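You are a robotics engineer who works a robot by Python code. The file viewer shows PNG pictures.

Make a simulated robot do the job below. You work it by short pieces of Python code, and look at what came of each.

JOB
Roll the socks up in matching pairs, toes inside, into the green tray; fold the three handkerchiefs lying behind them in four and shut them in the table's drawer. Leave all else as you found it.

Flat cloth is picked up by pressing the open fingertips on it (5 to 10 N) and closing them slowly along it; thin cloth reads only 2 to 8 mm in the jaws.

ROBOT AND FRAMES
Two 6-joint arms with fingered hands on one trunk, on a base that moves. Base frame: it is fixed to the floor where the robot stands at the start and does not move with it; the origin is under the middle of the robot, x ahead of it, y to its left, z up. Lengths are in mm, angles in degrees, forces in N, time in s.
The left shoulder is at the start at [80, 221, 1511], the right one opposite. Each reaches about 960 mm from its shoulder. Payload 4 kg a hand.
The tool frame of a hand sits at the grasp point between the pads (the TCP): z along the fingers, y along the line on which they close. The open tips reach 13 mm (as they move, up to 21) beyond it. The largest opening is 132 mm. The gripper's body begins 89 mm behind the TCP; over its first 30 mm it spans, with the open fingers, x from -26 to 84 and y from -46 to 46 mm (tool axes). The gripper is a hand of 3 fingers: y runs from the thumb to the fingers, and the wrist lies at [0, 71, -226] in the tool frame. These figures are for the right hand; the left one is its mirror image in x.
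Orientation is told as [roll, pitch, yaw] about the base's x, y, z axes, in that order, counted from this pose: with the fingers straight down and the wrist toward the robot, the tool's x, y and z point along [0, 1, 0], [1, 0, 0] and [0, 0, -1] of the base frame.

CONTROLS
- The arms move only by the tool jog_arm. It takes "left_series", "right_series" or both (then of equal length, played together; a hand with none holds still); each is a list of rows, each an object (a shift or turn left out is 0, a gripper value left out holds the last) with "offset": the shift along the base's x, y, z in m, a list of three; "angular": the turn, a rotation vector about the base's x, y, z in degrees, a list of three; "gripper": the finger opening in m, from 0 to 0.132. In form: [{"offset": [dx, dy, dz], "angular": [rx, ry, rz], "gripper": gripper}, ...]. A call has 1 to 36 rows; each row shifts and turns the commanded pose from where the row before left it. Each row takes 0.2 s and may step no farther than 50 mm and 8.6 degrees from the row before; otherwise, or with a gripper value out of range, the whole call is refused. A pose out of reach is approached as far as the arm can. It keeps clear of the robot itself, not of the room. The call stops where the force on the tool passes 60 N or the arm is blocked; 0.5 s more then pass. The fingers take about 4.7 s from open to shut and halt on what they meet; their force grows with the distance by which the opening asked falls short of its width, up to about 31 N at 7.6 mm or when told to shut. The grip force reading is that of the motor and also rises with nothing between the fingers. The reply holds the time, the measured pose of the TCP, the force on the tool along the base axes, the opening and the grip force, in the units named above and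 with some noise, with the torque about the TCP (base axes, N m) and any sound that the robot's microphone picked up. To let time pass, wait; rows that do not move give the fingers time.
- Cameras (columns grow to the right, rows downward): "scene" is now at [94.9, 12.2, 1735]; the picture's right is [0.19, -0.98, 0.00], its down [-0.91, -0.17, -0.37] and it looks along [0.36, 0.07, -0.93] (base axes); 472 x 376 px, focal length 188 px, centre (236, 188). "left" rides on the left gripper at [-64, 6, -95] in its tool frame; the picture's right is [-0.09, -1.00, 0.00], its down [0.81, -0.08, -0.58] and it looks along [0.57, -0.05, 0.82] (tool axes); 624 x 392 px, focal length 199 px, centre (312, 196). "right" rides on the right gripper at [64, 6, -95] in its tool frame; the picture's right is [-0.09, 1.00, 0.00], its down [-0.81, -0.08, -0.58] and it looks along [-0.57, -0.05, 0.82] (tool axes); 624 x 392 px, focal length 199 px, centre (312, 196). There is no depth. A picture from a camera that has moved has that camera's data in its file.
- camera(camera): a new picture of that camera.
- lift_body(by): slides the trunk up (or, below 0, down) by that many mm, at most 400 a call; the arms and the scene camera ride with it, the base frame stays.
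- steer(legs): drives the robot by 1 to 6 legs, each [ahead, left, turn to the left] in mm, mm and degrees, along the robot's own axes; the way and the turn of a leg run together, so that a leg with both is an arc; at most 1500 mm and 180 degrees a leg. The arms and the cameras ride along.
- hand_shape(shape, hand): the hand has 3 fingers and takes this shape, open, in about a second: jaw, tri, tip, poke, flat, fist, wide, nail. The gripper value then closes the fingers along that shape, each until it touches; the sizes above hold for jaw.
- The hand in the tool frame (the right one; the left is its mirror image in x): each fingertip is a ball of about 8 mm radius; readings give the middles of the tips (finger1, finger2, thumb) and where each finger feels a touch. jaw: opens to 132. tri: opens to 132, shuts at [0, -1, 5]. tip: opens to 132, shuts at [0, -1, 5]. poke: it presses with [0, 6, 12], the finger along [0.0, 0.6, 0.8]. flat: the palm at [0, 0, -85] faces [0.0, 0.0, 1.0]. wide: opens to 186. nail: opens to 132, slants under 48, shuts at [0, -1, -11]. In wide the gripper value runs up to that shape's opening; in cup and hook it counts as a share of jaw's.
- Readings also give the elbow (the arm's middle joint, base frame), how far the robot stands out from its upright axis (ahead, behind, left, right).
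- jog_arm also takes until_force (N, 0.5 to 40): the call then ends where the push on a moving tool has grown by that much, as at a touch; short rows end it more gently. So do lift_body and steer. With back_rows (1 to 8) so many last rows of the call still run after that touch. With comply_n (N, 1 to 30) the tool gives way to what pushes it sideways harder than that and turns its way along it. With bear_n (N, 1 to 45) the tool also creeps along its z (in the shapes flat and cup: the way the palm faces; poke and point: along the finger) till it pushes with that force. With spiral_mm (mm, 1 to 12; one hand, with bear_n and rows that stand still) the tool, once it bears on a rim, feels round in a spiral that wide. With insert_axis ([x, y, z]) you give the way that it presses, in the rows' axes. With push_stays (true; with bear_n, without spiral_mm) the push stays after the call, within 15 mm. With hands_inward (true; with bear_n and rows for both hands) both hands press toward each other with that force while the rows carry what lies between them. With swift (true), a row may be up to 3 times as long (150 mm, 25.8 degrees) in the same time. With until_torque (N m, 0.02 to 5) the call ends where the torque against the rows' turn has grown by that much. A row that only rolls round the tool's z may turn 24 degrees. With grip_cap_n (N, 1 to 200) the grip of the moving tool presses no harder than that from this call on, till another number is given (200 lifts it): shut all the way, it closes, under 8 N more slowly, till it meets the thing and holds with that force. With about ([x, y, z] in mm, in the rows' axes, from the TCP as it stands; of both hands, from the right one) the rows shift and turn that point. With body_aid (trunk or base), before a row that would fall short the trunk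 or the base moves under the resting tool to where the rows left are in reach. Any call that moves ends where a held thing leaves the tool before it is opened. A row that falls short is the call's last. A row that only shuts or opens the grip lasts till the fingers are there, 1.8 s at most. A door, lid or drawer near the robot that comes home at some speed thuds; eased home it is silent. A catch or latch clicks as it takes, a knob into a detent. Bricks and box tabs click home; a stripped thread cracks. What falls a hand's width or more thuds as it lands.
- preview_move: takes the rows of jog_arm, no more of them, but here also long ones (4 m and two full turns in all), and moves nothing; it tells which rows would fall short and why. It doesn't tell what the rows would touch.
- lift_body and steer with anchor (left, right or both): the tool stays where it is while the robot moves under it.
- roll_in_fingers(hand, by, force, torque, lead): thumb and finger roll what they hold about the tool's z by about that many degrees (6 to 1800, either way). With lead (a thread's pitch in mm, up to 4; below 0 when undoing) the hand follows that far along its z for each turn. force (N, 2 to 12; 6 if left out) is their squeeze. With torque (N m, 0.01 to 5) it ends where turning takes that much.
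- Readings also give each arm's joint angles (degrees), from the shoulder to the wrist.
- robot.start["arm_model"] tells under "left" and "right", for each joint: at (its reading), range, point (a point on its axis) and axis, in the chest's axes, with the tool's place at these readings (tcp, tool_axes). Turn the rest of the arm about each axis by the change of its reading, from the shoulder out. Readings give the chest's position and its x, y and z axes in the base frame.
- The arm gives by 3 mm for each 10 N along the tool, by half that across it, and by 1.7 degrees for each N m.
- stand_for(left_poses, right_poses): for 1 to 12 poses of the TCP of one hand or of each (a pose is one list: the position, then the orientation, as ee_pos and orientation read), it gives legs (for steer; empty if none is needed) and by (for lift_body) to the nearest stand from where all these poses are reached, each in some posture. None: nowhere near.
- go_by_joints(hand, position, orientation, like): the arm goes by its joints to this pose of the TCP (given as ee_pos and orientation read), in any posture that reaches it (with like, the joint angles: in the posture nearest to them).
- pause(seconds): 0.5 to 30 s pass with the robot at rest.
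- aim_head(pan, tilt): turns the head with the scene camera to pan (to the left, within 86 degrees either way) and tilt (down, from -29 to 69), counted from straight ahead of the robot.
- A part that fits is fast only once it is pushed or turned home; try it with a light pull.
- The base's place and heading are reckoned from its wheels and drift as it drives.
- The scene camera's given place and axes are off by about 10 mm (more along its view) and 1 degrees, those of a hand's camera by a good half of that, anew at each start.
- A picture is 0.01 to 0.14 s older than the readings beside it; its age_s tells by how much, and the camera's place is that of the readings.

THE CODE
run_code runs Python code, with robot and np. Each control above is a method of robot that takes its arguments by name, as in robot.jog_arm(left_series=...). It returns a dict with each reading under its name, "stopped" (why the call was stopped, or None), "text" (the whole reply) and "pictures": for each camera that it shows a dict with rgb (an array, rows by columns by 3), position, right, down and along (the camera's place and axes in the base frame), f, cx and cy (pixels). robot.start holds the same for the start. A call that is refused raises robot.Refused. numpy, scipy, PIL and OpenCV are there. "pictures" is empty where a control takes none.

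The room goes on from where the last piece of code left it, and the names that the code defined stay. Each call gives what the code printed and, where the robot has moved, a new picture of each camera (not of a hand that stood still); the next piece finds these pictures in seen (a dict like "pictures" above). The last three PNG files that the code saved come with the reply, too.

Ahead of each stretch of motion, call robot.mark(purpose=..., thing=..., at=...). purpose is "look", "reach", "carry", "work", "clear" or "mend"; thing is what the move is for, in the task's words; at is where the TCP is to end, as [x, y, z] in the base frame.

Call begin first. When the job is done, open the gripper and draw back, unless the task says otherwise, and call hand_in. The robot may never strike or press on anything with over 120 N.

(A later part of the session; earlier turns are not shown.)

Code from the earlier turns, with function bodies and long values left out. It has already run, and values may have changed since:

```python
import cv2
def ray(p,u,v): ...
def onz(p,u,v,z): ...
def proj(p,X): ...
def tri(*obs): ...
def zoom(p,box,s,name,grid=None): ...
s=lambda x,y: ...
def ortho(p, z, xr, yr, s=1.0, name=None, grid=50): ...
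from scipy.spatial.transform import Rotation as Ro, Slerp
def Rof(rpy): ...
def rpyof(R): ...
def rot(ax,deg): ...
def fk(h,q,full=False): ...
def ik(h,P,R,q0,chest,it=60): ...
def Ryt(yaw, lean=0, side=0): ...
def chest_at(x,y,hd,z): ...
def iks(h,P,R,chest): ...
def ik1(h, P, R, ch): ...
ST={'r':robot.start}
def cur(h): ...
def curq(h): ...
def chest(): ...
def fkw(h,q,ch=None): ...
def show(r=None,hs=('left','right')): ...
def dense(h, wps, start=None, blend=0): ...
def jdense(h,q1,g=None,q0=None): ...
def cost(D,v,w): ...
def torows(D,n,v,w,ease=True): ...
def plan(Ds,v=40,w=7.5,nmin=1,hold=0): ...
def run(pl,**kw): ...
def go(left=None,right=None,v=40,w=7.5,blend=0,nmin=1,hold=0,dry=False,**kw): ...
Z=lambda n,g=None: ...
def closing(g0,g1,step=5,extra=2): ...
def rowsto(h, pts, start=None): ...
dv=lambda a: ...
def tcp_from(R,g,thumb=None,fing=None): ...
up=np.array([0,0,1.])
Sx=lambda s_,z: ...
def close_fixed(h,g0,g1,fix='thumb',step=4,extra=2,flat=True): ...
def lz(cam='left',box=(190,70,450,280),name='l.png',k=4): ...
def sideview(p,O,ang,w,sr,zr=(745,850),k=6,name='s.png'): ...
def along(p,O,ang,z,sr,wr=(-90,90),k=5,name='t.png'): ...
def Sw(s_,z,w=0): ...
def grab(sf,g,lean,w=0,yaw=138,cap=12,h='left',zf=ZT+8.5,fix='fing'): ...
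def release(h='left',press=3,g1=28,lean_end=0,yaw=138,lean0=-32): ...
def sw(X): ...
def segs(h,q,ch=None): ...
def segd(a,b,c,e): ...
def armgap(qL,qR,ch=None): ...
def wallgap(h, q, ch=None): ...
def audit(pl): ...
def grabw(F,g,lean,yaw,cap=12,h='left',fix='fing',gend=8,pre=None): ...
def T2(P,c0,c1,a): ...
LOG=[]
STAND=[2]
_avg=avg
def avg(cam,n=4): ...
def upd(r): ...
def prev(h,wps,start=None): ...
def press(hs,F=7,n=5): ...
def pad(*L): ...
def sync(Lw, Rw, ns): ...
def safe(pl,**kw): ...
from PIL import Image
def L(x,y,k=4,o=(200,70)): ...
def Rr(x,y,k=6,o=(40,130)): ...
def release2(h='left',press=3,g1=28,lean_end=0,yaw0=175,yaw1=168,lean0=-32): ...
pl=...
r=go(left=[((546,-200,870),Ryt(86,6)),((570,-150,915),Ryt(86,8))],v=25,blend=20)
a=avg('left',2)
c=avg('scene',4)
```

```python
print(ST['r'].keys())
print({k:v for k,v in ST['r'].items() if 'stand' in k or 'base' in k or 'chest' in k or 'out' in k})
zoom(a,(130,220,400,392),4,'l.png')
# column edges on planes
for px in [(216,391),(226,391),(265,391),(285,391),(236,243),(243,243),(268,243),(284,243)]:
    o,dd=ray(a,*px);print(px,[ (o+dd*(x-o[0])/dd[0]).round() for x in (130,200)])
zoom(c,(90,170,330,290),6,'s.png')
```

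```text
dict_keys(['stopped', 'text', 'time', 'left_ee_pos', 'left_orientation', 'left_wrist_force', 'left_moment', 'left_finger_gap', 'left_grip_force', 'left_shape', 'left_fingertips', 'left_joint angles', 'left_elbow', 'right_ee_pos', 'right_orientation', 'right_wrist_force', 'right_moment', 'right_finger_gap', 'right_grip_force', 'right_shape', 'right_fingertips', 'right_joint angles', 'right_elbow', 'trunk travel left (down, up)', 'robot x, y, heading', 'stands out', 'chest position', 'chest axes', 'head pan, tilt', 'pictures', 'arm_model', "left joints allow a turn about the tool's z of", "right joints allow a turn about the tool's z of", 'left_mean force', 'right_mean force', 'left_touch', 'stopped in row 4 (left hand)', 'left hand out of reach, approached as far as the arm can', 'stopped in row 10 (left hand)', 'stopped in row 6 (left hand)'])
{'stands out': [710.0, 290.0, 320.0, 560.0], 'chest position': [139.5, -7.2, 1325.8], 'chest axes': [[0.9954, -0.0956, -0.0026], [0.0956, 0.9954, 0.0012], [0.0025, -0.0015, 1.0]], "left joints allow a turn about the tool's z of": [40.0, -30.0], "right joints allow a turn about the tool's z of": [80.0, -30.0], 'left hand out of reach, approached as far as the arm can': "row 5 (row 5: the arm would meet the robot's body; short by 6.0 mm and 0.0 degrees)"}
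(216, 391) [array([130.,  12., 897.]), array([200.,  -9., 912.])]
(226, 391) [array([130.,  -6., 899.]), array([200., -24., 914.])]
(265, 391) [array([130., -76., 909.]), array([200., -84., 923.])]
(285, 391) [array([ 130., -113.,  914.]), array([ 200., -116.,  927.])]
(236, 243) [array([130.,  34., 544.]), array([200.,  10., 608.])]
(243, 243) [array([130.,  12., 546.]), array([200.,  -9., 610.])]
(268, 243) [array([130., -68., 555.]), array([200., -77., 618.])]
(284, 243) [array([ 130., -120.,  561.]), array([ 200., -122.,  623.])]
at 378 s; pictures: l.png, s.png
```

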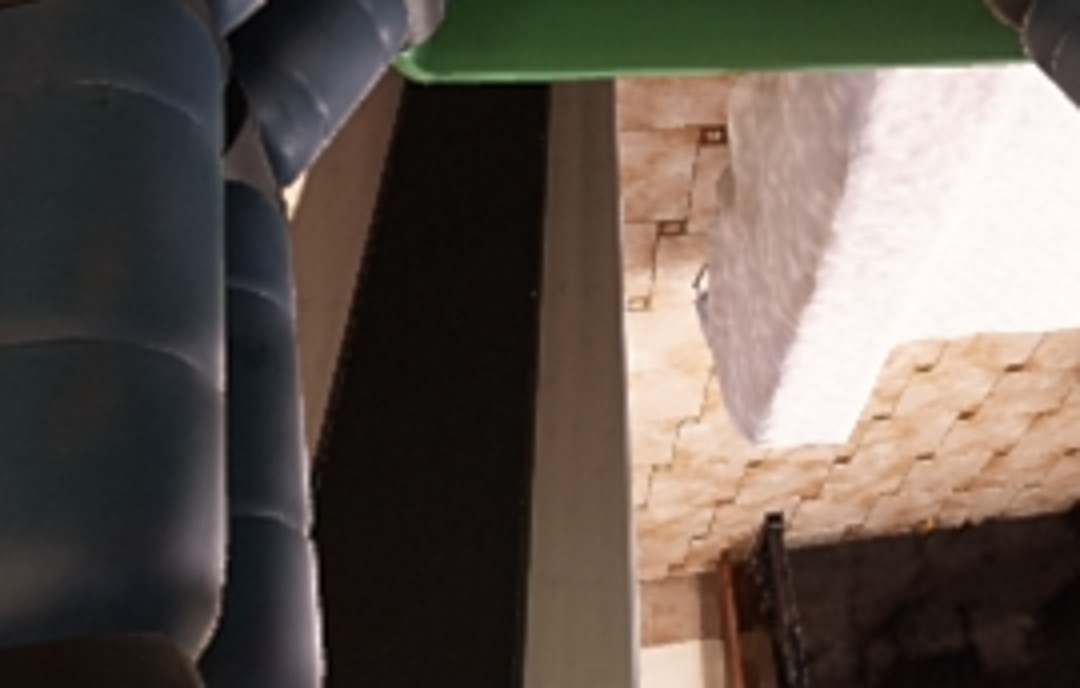

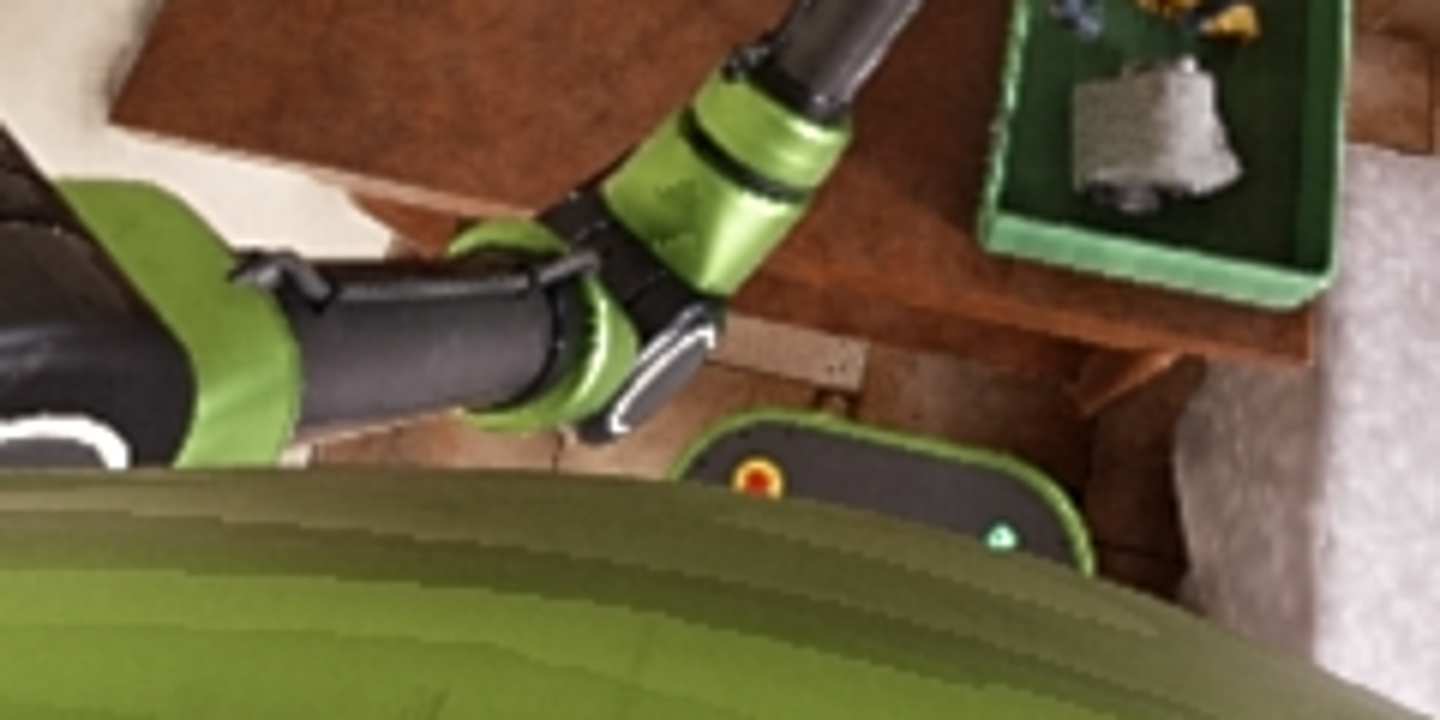

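```python
for i,p in list(enumerate(LOG))[-75:]:
    if p['cam']=='left': print(i,p['t'],p['tool'][0].round(),rpyof(p['tool'][1]).round())
def sheet(idx,name,s=1):
    ims=[np.clip(LOG[i]['rgb'],0,255).astype(np.uint8) for i in idx]
    rows=[np.hstack(ims[k:k+2]) for k in range(0,len(ims),2)]
    Image.fromarray(np.vstack(rows)).resize((int(1248*s),int(392*len(rows)*s))).save(name)
```

```text
31 250.7 [600. 292. 814.] [ -7. -22. 148.]
33 252.3 [625. 274. 795.] [  0. -34. 154.]
34 255.6 [610. 284. 837.] [  0.  14. 152.]
35 259.7 [593. 290. 782.] [ -0.  16. 141.]
36 263.3 [642. 266. 822.] [ -7. -22. 167.]
38 268.4 [618. 272. 841.] [ -0.  -3. 147.]
40 272.1 [632. 282. 788.] [  0.  -8. 150.]
41 274.7 [612. 294. 826.] [ -0. -42. 150.]
43 274.7 [612. 294. 826.] [ -0. -42. 150.]
46 276.1 [650. 270. 817.] [ -0. -42. 150.]
48 277.4 [657. 267. 793.] [  0. -35. 154.]
50 281.1 [625. 278. 845.] [  0.  10. 150.]
52 285.9 [592. 287. 781.] [  0.  16. 142.]
54 288.2 [652. 266. 834.] [  0. -26. 163.]
56 289.9 [700. 260. 800.] [ -0. -35. 175.]
58 293.3 [668. 266. 852.] [  0.  12. 165.]
60 297.8 [653. 260. 782.] [  0.  16. 158.]
62 301.1 [749. 265. 801.] [  0. -34. 175.]
64 304.9 [722. 266. 858.] [ -0.  12. 172.]
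66 307.7 [742. 266. 777.] [  0.   0. 167.]
68 310.7 [742. 266. 774.] [  0.   0. 167.]
70 312.9 [739. 264. 822.] [  0.   0. 167.]
72 312.9 [739. 264. 822.] [  0.   0. 167.]
75 316.3 [751. 259. 790.] [  0.   0. 167.]
77 318.2 [729. 268. 850.] [  0.  12. 168.]
79 323.2 [702. 269. 784.] [ -0.  15. 170.]
81 325.8 [735. 258. 894.] [  0.  -5. 165.]
84 333.6 [ 552. -169.  971.] [-0. -3. 88.]
87 339.4 [ 543. -139.  858.] [ 0.  8. 87.]
89 342.0 [ 541. -180.  805.] [  0. -28.  86.]
91 343.4 [ 539. -201.  802.] [  0. -29.  86.]
92 347.4 [ 555. -130.  905.] [ 0. 10. 86.]
95 351.0 [ 544. -187.  795.] [-0. 13. 87.]
97 355.0 [ 544. -181.  793.] [-0. 13. 87.]
98 357.0 [ 541. -217.  849.] [ 0. 12. 87.]
100 362.7 [ 544. -176.  803.] [ 0. 24. 87.]
102 369.0 [ 544. -197.  812.] [  0. -36.  87.]
104 377.6 [ 570. -150.  914.] [-0.  8. 86.]
at 378 s; pictures: none, as the robot has not moved
```

```python
sheet([54,56,62,81,84,89],'t.png',1.15)
```

```text
at 378 s; pictures: t.png
```

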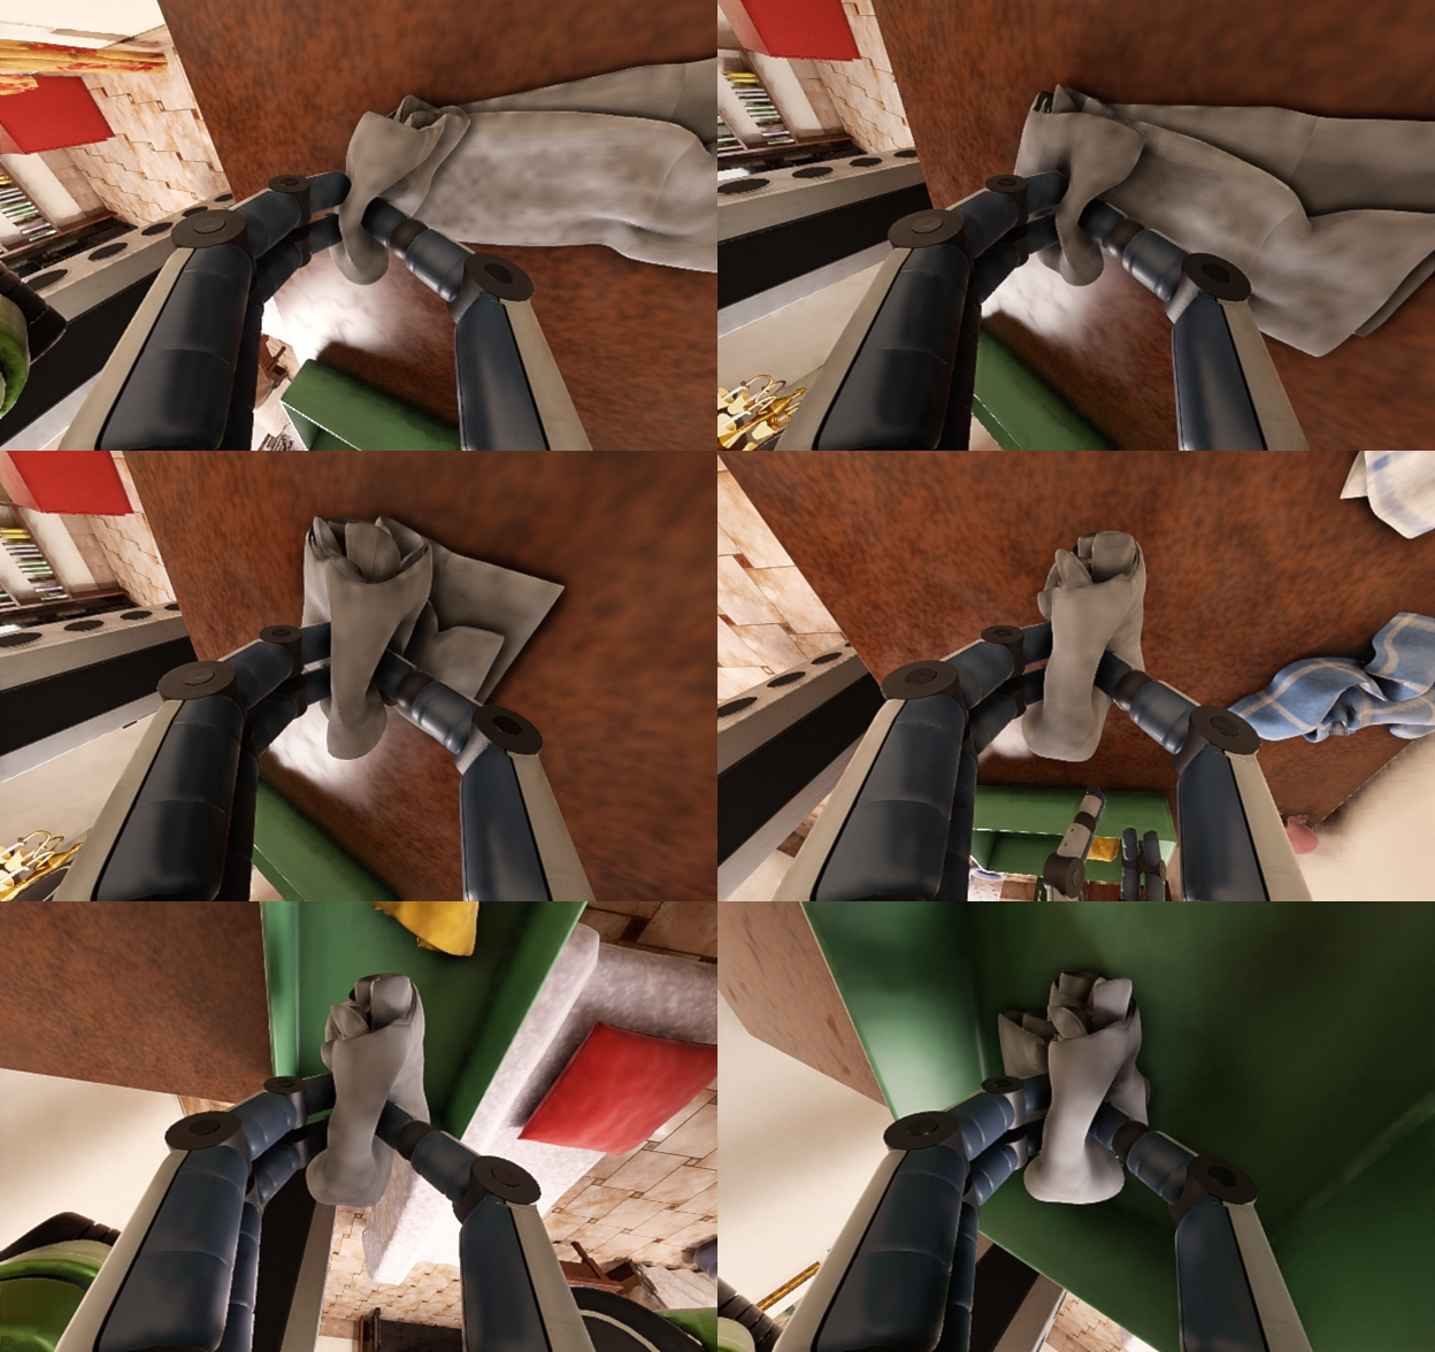

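```python
def xy2(o1,o2):
    (a1,d1),(a2,d2)=ray(*o1),ray(*o2);t=np.linalg.solve(np.c_[d1[:2],-d2[:2]],(a2-a1)[:2]);return (a1+d1*t[0]).round()
print(xy2((LOG[56],0,209),(LOG[104],226,391)),xy2((LOG[56],0,291),(LOG[104],265,391)),xy2((LOG[56],0,180),(LOG[104],216,250)),xy2((LOG[56],0,305),(LOG[104],285,391)))
print(ST['r']['trunk travel left (down, up)'])
```

```text
[-25.  33. 983.] [ 114.  -75. 1042.] [ 63. 120. 945.] [ 104. -111. 1060.]
[-578.0, 262.0]
at 378 s; pictures: none, as the robot has not moved
```

```python
p=LOG[85];print(p['cam'],p['t'])
ortho(p,763,(840,1100),(-380,-100),3.5,'t.png',20)
for bx in(136,160):
  for cz in(1326,1260,1220):
    ch=chest_at(bx,-2,-5.7,cz)
    print(bx,cz,[(yaw,side,ik1('right',np.array([938,-285,773.]),Ryt(yaw,0,side),ch)[1],round(float(np.linalg.norm(np.array([938,-285,773.])+Ryt(yaw,0,side)@[0,71,-226]-(ch[0]+ch[1]@np.array([77,-221,0])))))) for yaw,side in[(-135,0),(-135,-12),(-150,0),(-150,-10),(-170,0)]])
```

```text
right 333.6
136 1326 [(-135, 0, np.False_, 775), (-135, -12, np.False_, 743), (-150, 0, np.False_, 763), (-150, -10, np.False_, 743), (-170, 0, np.False_, 753)]
136 1260 [(-135, 0, np.False_, 749), (-135, -12, np.True_, 716), (-150, 0, np.False_, 737), (-150, -10, np.True_, 716), (-170, 0, np.False_, 726)]
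136 1220 [(-135, 0, np.False_, 736), (-135, -12, np.True_, 702), (-150, 0, np.False_, 723), (-150, -10, np.True_, 702), (-170, 0, np.True_, 713)]
160 1326 [(-135, 0, np.False_, 753), (-135, -12, np.True_, 722), (-150, 0, np.False_, 741), (-150, -10, np.True_, 722), (-170, 0, np.False_, 731)]
160 1260 [(-135, 0, np.False_, 727), (-135, -12, np.True_, 694), (-150, 0, np.True_, 714), (-150, -10, np.True_, 694), (-170, 0, np.True_, 704)]
160 1220 [(-135, 0, np.True_, 713), (-135, -12, np.True_, 680), (-150, 0, np.True_, 701), (-150, -10, np.True_, 680), (-170, 0, np.True_, 690)]
at 378 s; pictures: t.png
```

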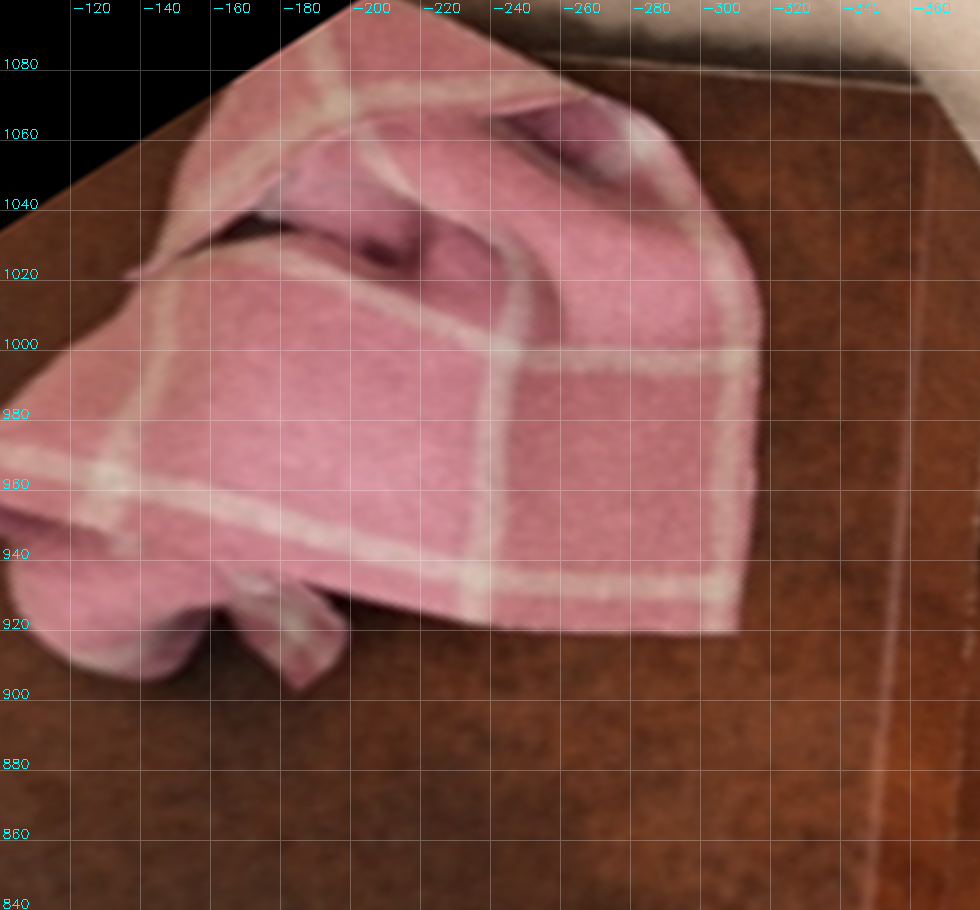

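```python
robot.mark(purpose='reach',thing='pink handkerchief',at=[942,-289,775])
pl=plan({'left':dense('left',[((600,-60,950),Ryt(105,10),34),((680,210,985),Ryt(148,18),34)],blend=60),
         'right':dense('right',[((800,-480,955),Ryt(-132,8,-12),30),((865,-310,960),Ryt(-148,6,-4),30)],blend=60)},v=38)
r=safe(pl);show(r)
r=upd(robot.lift_body(by=-100));show(r)
r=upd(robot.steer(legs=[[19,0,0]]));show(r);print(r['robot x, y, heading'],r['chest position']);STAND[0]+=1
b=avg('right',3);a=avg('left',3)
ortho(b,762,(840,1100),(-380,-100),3.5,'t.png',20);
```

```text
rows 12 min arm gap 205 (row 0), wall gap 150, min z L 920 R 948
t 381.4 stopped None
  left [680.1, 210.0, 986.0] [0.5, 18.0, 147.8] F [1.7, 0.0, -0.1] gap 34.1 gf 0.0 q [19, 5, 0, 132, 38, -89, 151]
  right [865.6, -309.9, 959.6] [4.0, 5.8, -147.5] F [-0.6, -0.1, 0.0] gap 29.9 gf 0.0 q [6, 40, 0, 77, 28, -79, 139]
t 383.3 stopped None
  left [679.9, 210.1, 886.6] [0.5, 18.0, 147.8] F [1.5, 0.5, -0.2] gap 34.1 gf 0.0 q [19, 5, 0, 132, 38, -89, 151]
  right [864.8, -309.7, 860.6] [4.1, 5.8, -147.5] F [-0.7, 0.3, 0.4] gap 29.9 gf 0.0 q [6, 40, 0, 77, 28, -79, 139]
t 385.1 stopped None
  left [698.7, 208.3, 885.7] [0.5, 18.0, 147.8] F [1.5, 0.2, -0.2] gap 34.1 gf 0.0 q [19, 5, 0, 131, 38, -89, 151]
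  right [883.5, -311.4, 859.6] [4.0, 5.8, -147.5] F [-0.7, 0.3, 0.3] gap 29.9 gf 0.1 q [6, 40, 0, 77, 28, -79, 139]
[154.1, -6.2, -5.5] [158.3, -7.2, 1226.2]
at 385 s; pictures: scene, right, left, t.png
```

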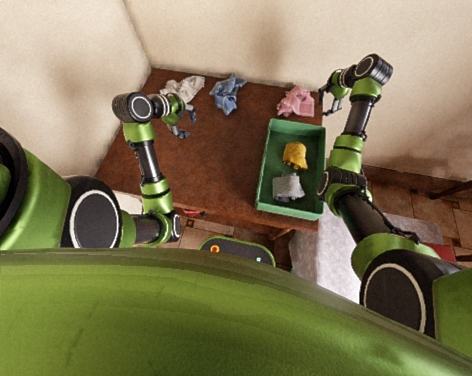

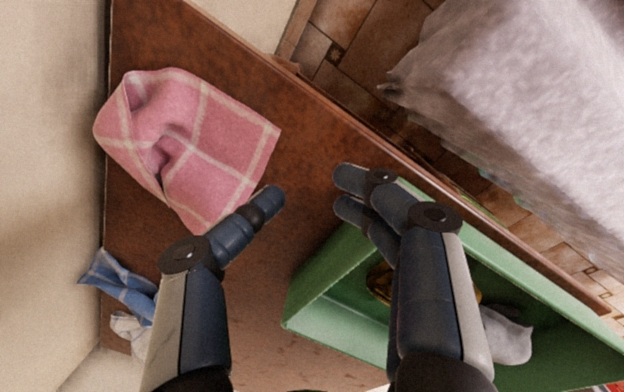

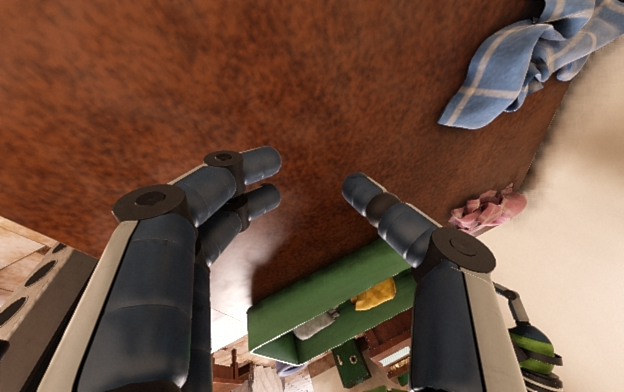

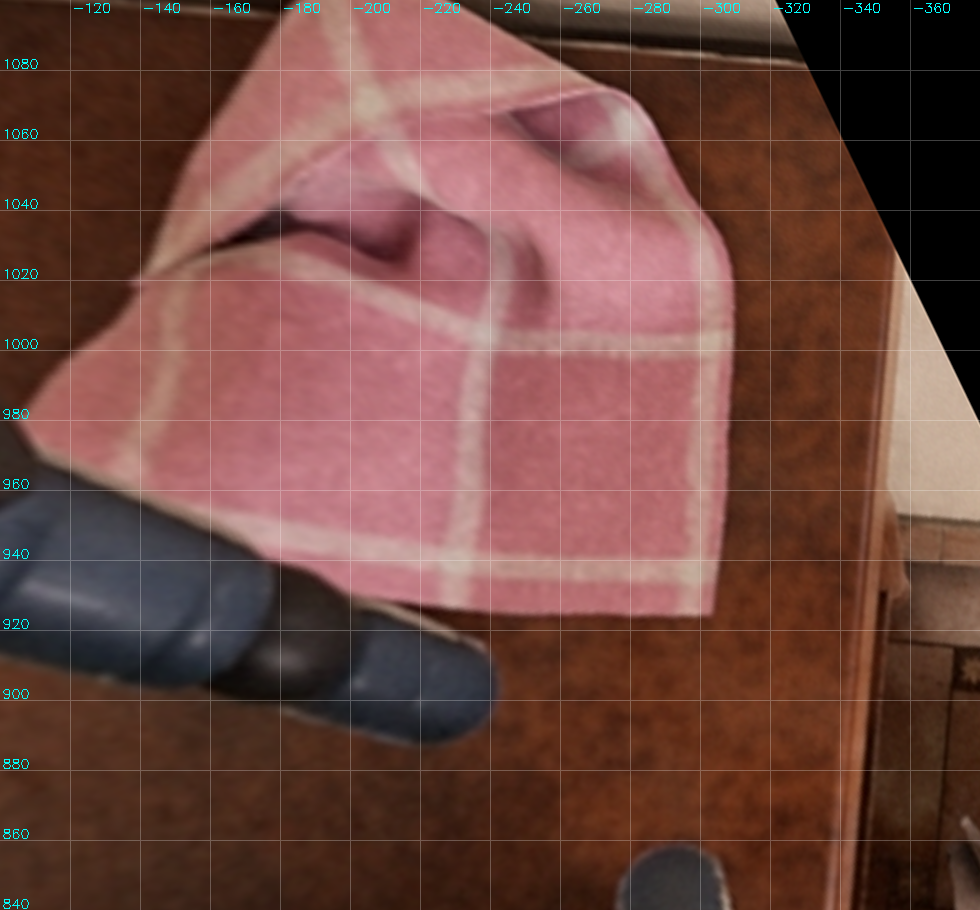

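```python
def tipov(p,h,name,box=(220,130,420,250),k=6,extra=[]):
    im=np.array(zoom(p,box,k,name));P,R=p['tool']
    for t in ST['r'][h+'_fingertips']:
        W=P+R@np.array(t);uv=proj(p,W);rad=p['f']*8/((W-p['position'])@p['along'])
        cv2.circle(im,(int((uv[0]-box[0])*k),int((uv[1]-box[1])*k)),int(rad*k),(0,255,255),1)
    for W in extra:
        uv=proj(p,np.array(W,float));cv2.drawMarker(im,(int((uv[0]-box[0])*k),int((uv[1]-box[1])*k)),(0,255,0),cv2.MARKER_CROSS,14,1)
    Image.fromarray(im).save(name)
tipov(b,'right','r.png');tipov(a,'left','l.png');print(ST['r']['right_fingertips'],ST['r']['left_fingertips'])
```

```text
[[11.3, 23.7, 4.9], [-12.0, 23.0, 4.7], [0.0, -23.8, 4.0]] [[-12.5, 25.4, 4.4], [11.7, 25.2, 5.1], [-0.4, -26.0, 4.9]]
at 385 s; pictures: r.png, l.png
```

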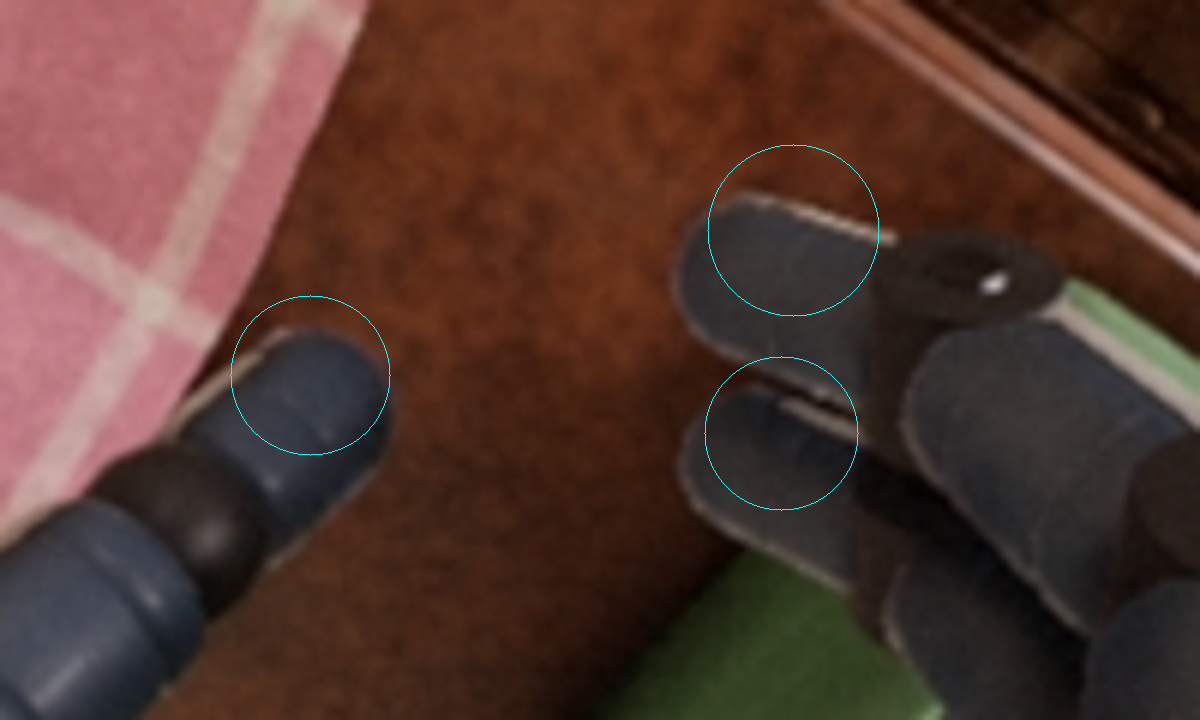

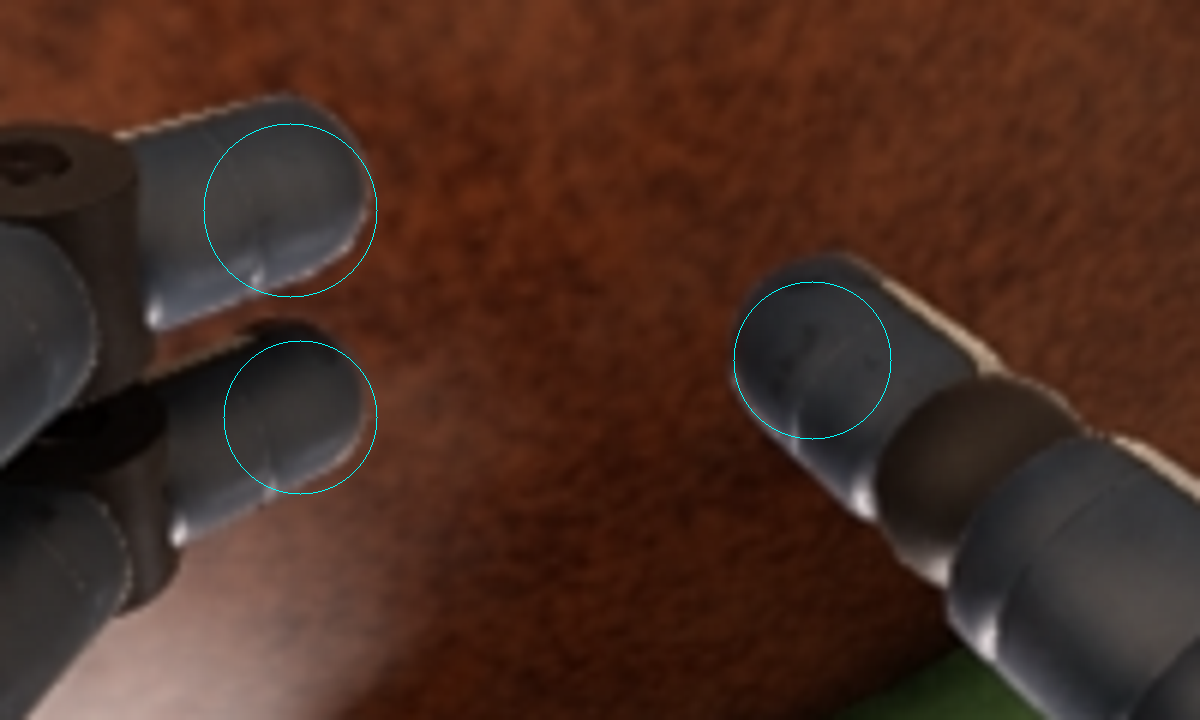

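```python
from scipy.optimize import least_squares
from scipy import ndimage as ndi
XR=(450,1120);YR=(-320,540);SC=1.0
def grid_(z=760):
    xs=np.arange(XR[1],XR[0],-1/SC);ys=np.arange(YR[1],YR[0],-1/SC);Y,X=np.meshgrid(ys,xs);return np.dstack([X,Y,np.full_like(X,z)])
GW=grid_()
def orth(p):
    uv=proj(p,GW).astype(np.float32);dep=(GW-p['position'])@p['along'];dist=np.linalg.norm(GW-p['position'],axis=2)
    ok=(dep>20)&(uv[...,0]>3)&(uv[...,0]<620)&(uv[...,1]>3)&(uv[...,1]<388)&(dist<400)&((p['position'][2]-760)/dist>.45)
    uv[~ok]=-10
    im=cv2.remap(np.ascontiguousarray(p['rgb']).astype(np.float32),uv[...,0]-.5,uv[...,1]-.5,cv2.INTER_LINEAR)
    r_,g_,b_=im[...,0]+1,im[...,1]+1,im[...,2]+1
    m=ok&(r_>1.45*g_)&(r_>1.9*b_)&(r_>45)&(r_<3.5*g_)
    m=ndi.binary_erosion(ndi.binary_opening(m,iterations=2),iterations=3)
    l=np.log(r_+g_);w=m.astype(np.float32)
    G=lambda x,s:cv2.GaussianBlur(x,(0,0),s)
    hp=(G(l*w,1.5)/(G(w,1.5)+1e-3)-G(l*w,7)/(G(w,7)+1e-3))*w
    return hp.astype(np.float32),m
idx=[i for i,p in enumerate(LOG) if p['cam']!='scene']
# distinct poses
sel=[]
for i in idx:
    p=LOG[i]
    if not any(LOG[j]['cam']==p['cam'] and np.linalg.norm(LOG[j]['position']-p['position'])<15 and LOG[j]['along']@p['along']>.99 for j in sel): sel.append(i)
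O_={i:orth(LOG[i]) for i in sel}
sel=[i for i in sel if O_[i][1].sum()>8000]
print([(i,LOG[i]['cam'][0],LOG[i]['stand'],int(O_[i][1].sum()/1000)) for i in sel])
```

```text
[(0, 'l', 2, 42), (1, 'r', 2, 109), (3, 'l', 2, 11), (6, 'l', 2, 12), (7, 'r', 2, 115), (9, 'l', 2, 25), (10, 'r', 2, 93), (12, 'l', 2, 8), (13, 'r', 2, 54), (15, 'l', 2, 11), (16, 'l', 2, 13), (17, 'l', 2, 19), (18, 'r', 2, 125), (19, 'l', 2, 19), (20, 'l', 2, 26), (25, 'l', 2, 12), (26, 'l', 2, 28), (28, 'l', 2, 24), (29, 'l', 2, 40), (30, 'l', 2, 14), (31, 'l', 2, 36), (33, 'l', 2, 21), (34, 'l', 2, 57), (35, 'l', 2, 15), (36, 'l', 2, 48), (38, 'l', 2, 55), (40, 'l', 2, 29), (41, 'l', 2, 29), (46, 'l', 2, 26), (48, 'l', 2, 17), (50, 'l', 2, 69), (54, 'l', 2, 45), (56, 'l', 2, 23), (58, 'l', 2, 88), (60, 'l', 2, 21), (62, 'l', 2, 29), (64, 'l', 2, 95), (66, 'l', 2, 26), (70, 'l', 2, 70), (75, 'l', 2, 33), (79, 'l', 2, 31), (81, 'l', 2, 89), (84, 'l', 2, 21), (87, 'l', 2, 20), (92, 'l', 2, 30), (104, 'l', 2, 30), (106, 'r', 3, 32), (107, 'l', 3, 98)]
at 385 s; pictures: none, as the robot has not moved
```

```python
import itertools
M=[];HS=24;SRCH=20
for i,j in itertools.combinations(sel,2):
    (A,ma),(B,mb)=O_[i],O_[j];both=ma&mb
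    if both.sum()<4000: continue
    cov=cv2.blur(both.astype(np.float32),(2*HS,2*HS))
    cand=[(r_,c_) for r_ in range(HS+SRCH,A.shape[0]-HS-SRCH,40) for c_ in range(HS+SRCH,A.shape[1]-HS-SRCH,40) if cov[r_,c_]>.9]
    for r_,c_ in cand:
        res=cv2.matchTemplate(B[r_-HS-SRCH:r_+HS+SRCH,c_-HS-SRCH:c_+HS+SRCH],A[r_-HS:r_+HS,c_-HS:c_+HS],cv2.TM_CCOEFF_NORMED)
        k=np.unravel_index(res.argmax(),res.shape)
        if res[k]<.55 or min(k)==0 or max(k)==2*SRCH: continue
        sub=lambda a,b,c:(a-c)/(2*(a-2*b+c))
        dr=k[0]-SRCH+sub(res[k[0]-1,k[1]],res[k],res[k[0]+1,k[1]]);dc=k[1]-SRCH+sub(res[k[0],k[1]-1],res[k],res[k[0],k[1]+1])
        X=GW[r_,c_];Y=X+[-dr/SC,-dc/SC,0]
        M.append((i,j,*proj(LOG[i],X),*proj(LOG[j],Y),res[k]))
M=np.array(M);print(len(M),[(a_+b_,sum(1 for m in M if LOG[int(m[0])]['cam'][0]+LOG[int(m[1])]['cam'][0] in(a_+b_,b_+a_))) for a_,b_ in('ll','lr','rr')])
def corr(p,x):
    # x: translation (camera axes) and rotation vector (camera axes, deg)
    C=np.c_[p['right'],p['down'],p['along']];q=dict(p);q['position']=p['position']+C@x[:3];C2=C@Ro.from_rotvec(x[3:6],degrees=True).as_matrix()
    q['right'],q['down'],q['along']=C2.T;return q
def onzv(p,uv,z):
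    d=p['along']+np.outer((uv[:,0]-p['cx'])/p['f'],p['right'])+np.outer((uv[:,1]-p['cy'])/p['f'],p['down'])
    return p['position']+d*((z-p['position'][2])/d[:,2])[:,None]
tipsR=np.array(ST['r']['right_fingertips']);tipsL=np.array(ST['r']['left_fingertips'])
obsR=np.array([(760,278),(757,463),(315,408)])/6+[220,130];obsL=np.array([(283,182),(288,395),(810,333)])/6+[220,130]
def resid(x,full=False):
    Q={i:corr(LOG[i],x[:6] if LOG[i]['cam']=='left' else x[6:12]) for i in sel}
    out=np.zeros((len(M),2))
    for i in sel:
        off=np.array([x[13],x[14]]) if LOG[i]['stand']==3 else 0
        k=M[:,0]==i;out[k]+=onzv(Q[i],M[k,2:4],760+x[12])[:,:2]+off
        k=M[:,1]==i;out[k]-=onzv(Q[i],M[k,4:6],760+x[12])[:,:2]+off
    t=[]
    for i,tp,ob in((106,tipsR,obsR),(107,tipsL,obsL)):
        P,R=LOG[i]['tool'];t.append((proj(Q[i],P+tp@R.T)-ob).ravel()*2)
    if full: return out,t
    return np.r_[out.ravel()*.3,np.concatenate(t),x[:3]/5,x[3:6]/.7,x[6:9]/5,x[9:12]/.7,x[12]/3]
x0=np.zeros(15);print(np.median(np.linalg.norm(resid(x0,1)[0],axis=1)))
sol=least_squares(resid,x0,loss='soft_l1',f_scale=.5);o,t=resid(sol.x,1);print(sol.x.round(2),np.median(np.linalg.norm(o,axis=1)),np.round(t,1))
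```

```text
1283 [('ll', 775), ('lr', 351), ('rr', 157)]
2.524409589337764
[-0.46  1.18  6.01 -0.32  0.2   0.03  0.8  -3.53 -8.23  0.17  0.24  0.14
 -0.06 -0.25 -0.21] 0.2931268877112292 [[ 1.1  0.8 -0.6  1.1 -0.6  2.2]
 [-2.5 -1.1  0.   1.9  5.4  2.2]]
at 385 s; pictures: none, as the robot has not moved
```

```python
CAL={'left':sol.x[:6].copy(),'right':sol.x[6:12].copy(),'scene':np.zeros(6)}
def avg(cam,n=4):
    p=_avg(cam,n);p['cam']=cam;p['stand']=STAND[0];p['t']=ST['r']['time']
    if cam!='scene': p['tool']=cur(cam)
    else: p['chest']=chest()
    LOG.append(p);q=corr(p,CAL[cam]);q['id']=len(LOG)-1;return q
def got(i): return corr(LOG[i],CAL[LOG[i]['cam']])
b=got(106);a=got(107)
ortho(b,762,(840,1100),(-380,-100),3.5,'t.png',20);
ortho(a,762,(840,1140),(-20,280),3,'l.png',20);
```

```text
at 385 s; pictures: t.png, l.png
```

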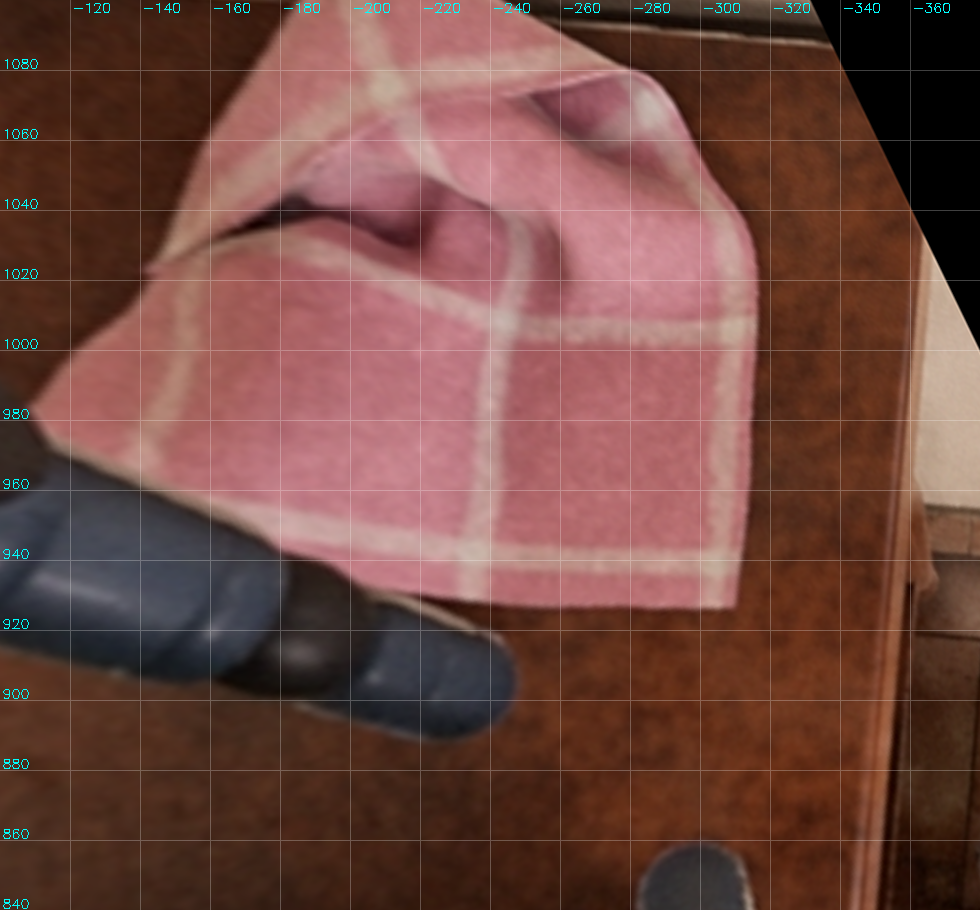

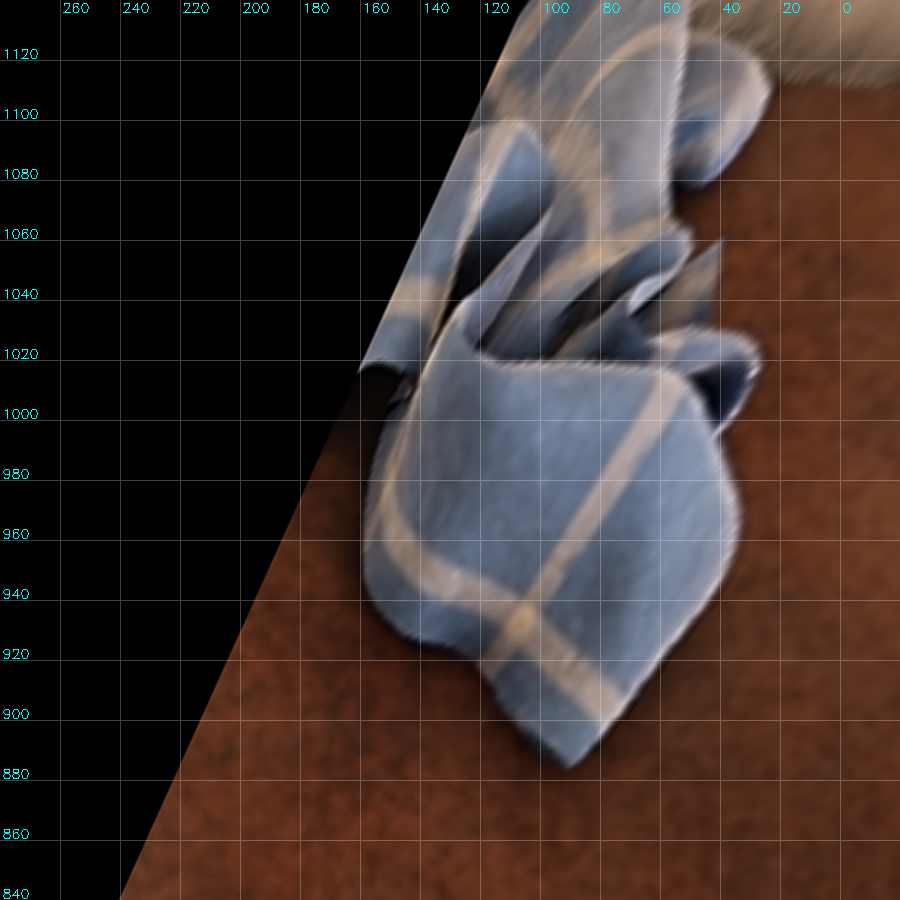

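```python
P=np.array([926,-309,0])+36*dv(42)+up*777;R=Ryt(-146,1,-2)
print(P,ik1('right',P-up*6,R,chest()),prev('right',[(P+up*25,R),(P-up*7,R)]))
r=go(right=[(P+up*28+[-8,-4,0],R,28),(P,R,28)],v=25,blend=24);show(r,['right'])
r=press(['right'],6);show(r,['right'])
b=avg('right',2);tipov(b,'right','r.png',box=(200,100,420,270),k=5)
```

```text
[ 952.75321372 -284.91129817  777.        ] (array([  1.73976819,  59.33560749,   0.        ,  24.93239281,
        30.52028328, -54.25179484, 126.59798402]), np.True_, np.float64(22.932392806560806)) every row is in reach
t 387.8 stopped None
  right [952.9, -284.6, 777.3] [2.0, 1.0, -146.1] F [-0.3, 0.1, 0.5] gap 28.2 gf 0.0 q [2, 57, 0, 31, 29, -57, 129]
t 389.3 stopped None
  right [952.9, -285.2, 774.7] [1.9, 0.9, -146.1] F [-1.6, 0.4, 6.4] gap 28.6 gf 0.0 q [2, 58, 0, 28, 30, -56, 128]
at 389 s; pictures: scene, right, r.png
```

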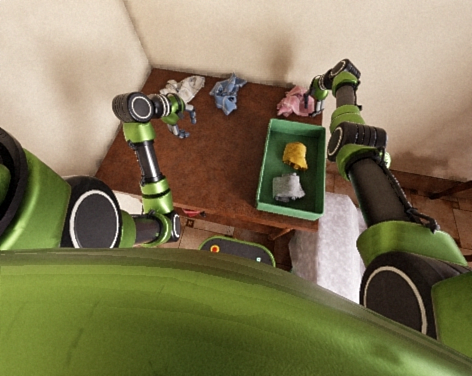

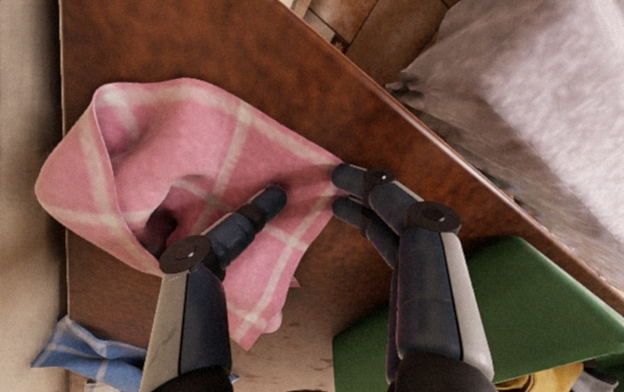

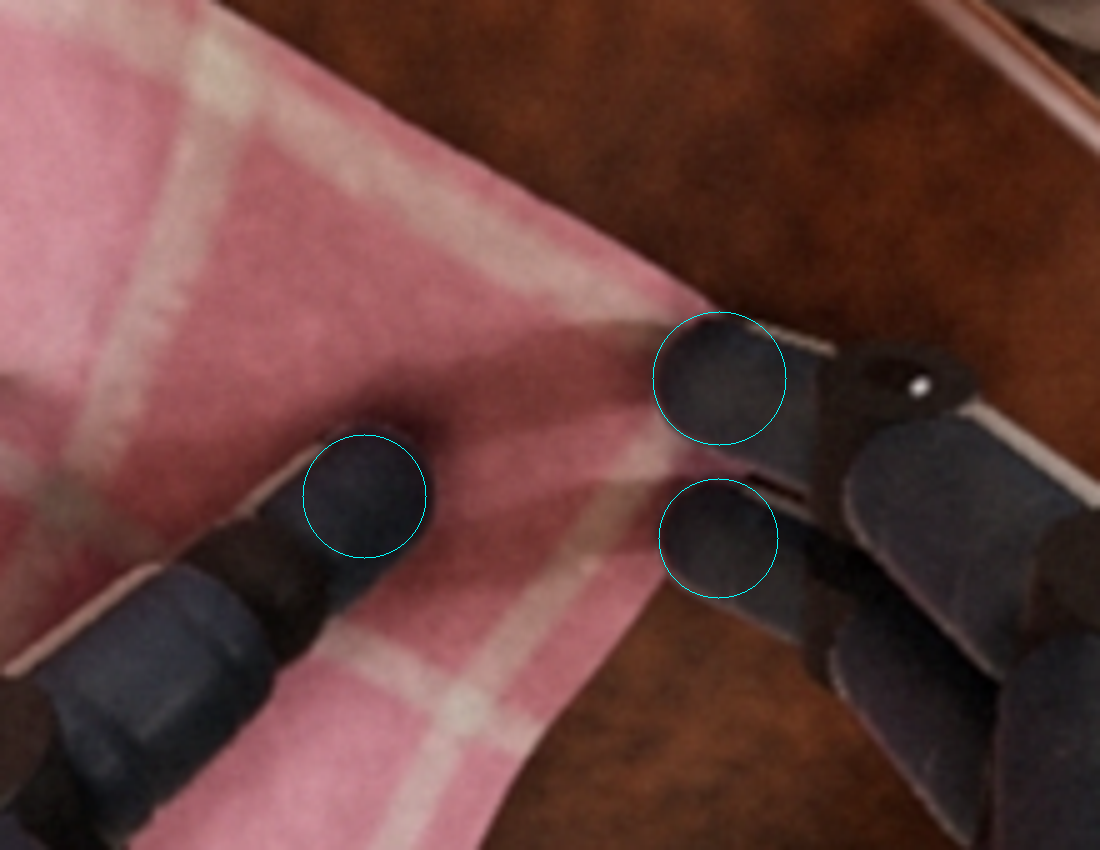

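```python
r=upd(robot.jog_arm(right_series=closing(28,0,4,2),bear_n=6,grip_cap_n=15));show(r,['right']);print(r['right_fingertips'])
b=avg('right',2);zoom(b,(200,100,420,270),5,'r.png')
```

```text
t 393.4 stopped None
  right [953.5, -285.5, 771.7] [2.0, 1.1, -146.1] F [-0.7, -0.9, 4.3] gap 2.6 gf 14.8 q [2, 58, 0, 28, 30, -56, 128]
[[12.1, 2.5, 3.5], [-11.8, 3.7, 2.0], [-0.2, -2.9, 0.4]]
at 393 s; pictures: scene, right, r.png
```

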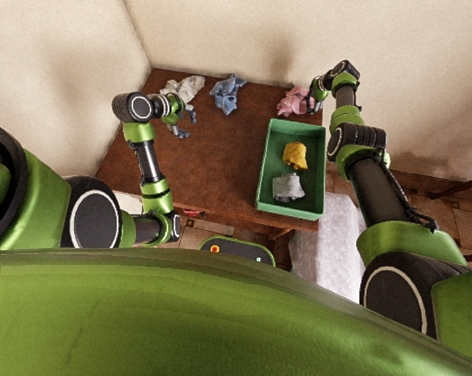

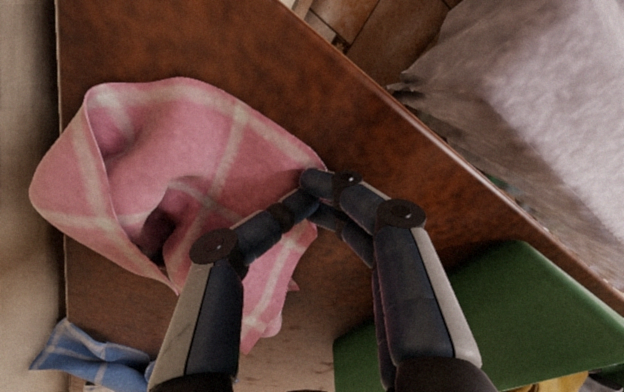

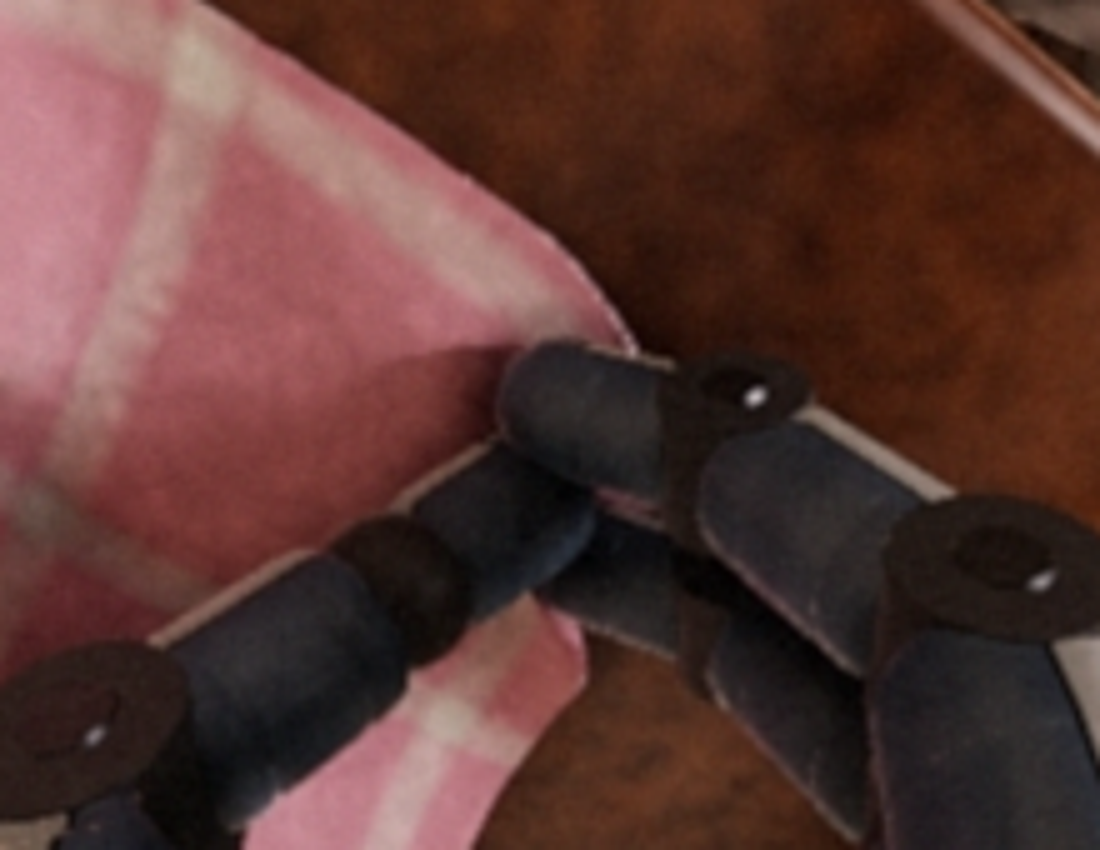

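```python
r=upd(robot.jog_arm(right_series=[{'offset':[0,0,0.006]},{'offset':[-0.001,0,0.008]},{'offset':[-0.002,0,0.008]}]));show(r,['right']);print(r['right_fingertips'],r.get('right_touch'))
b=avg('right',2);zoom(b,(200,100,420,270),5,'r.png')
```

```text
>> stopped in row 3 (right hand): the held thing left the tool; the commanded pose is now the measured one
t 394.4 stopped stopped in row 3 (right hand): the held thing left the tool; the commanded pose is now the measured one
  right [949.2, -285.0, 790.0] [2.0, 1.1, -146.1] F [-0.4, 0.0, -0.4] gap 0.0 gf 8.9 q [2, 55, 0, 37, 28, -61, 131]
[[12.3, 4.7, 6.2], [-11.7, 5.4, 5.0], [-0.2, -5.0, 2.9]] None
at 394 s; pictures: scene, right, r.png
```

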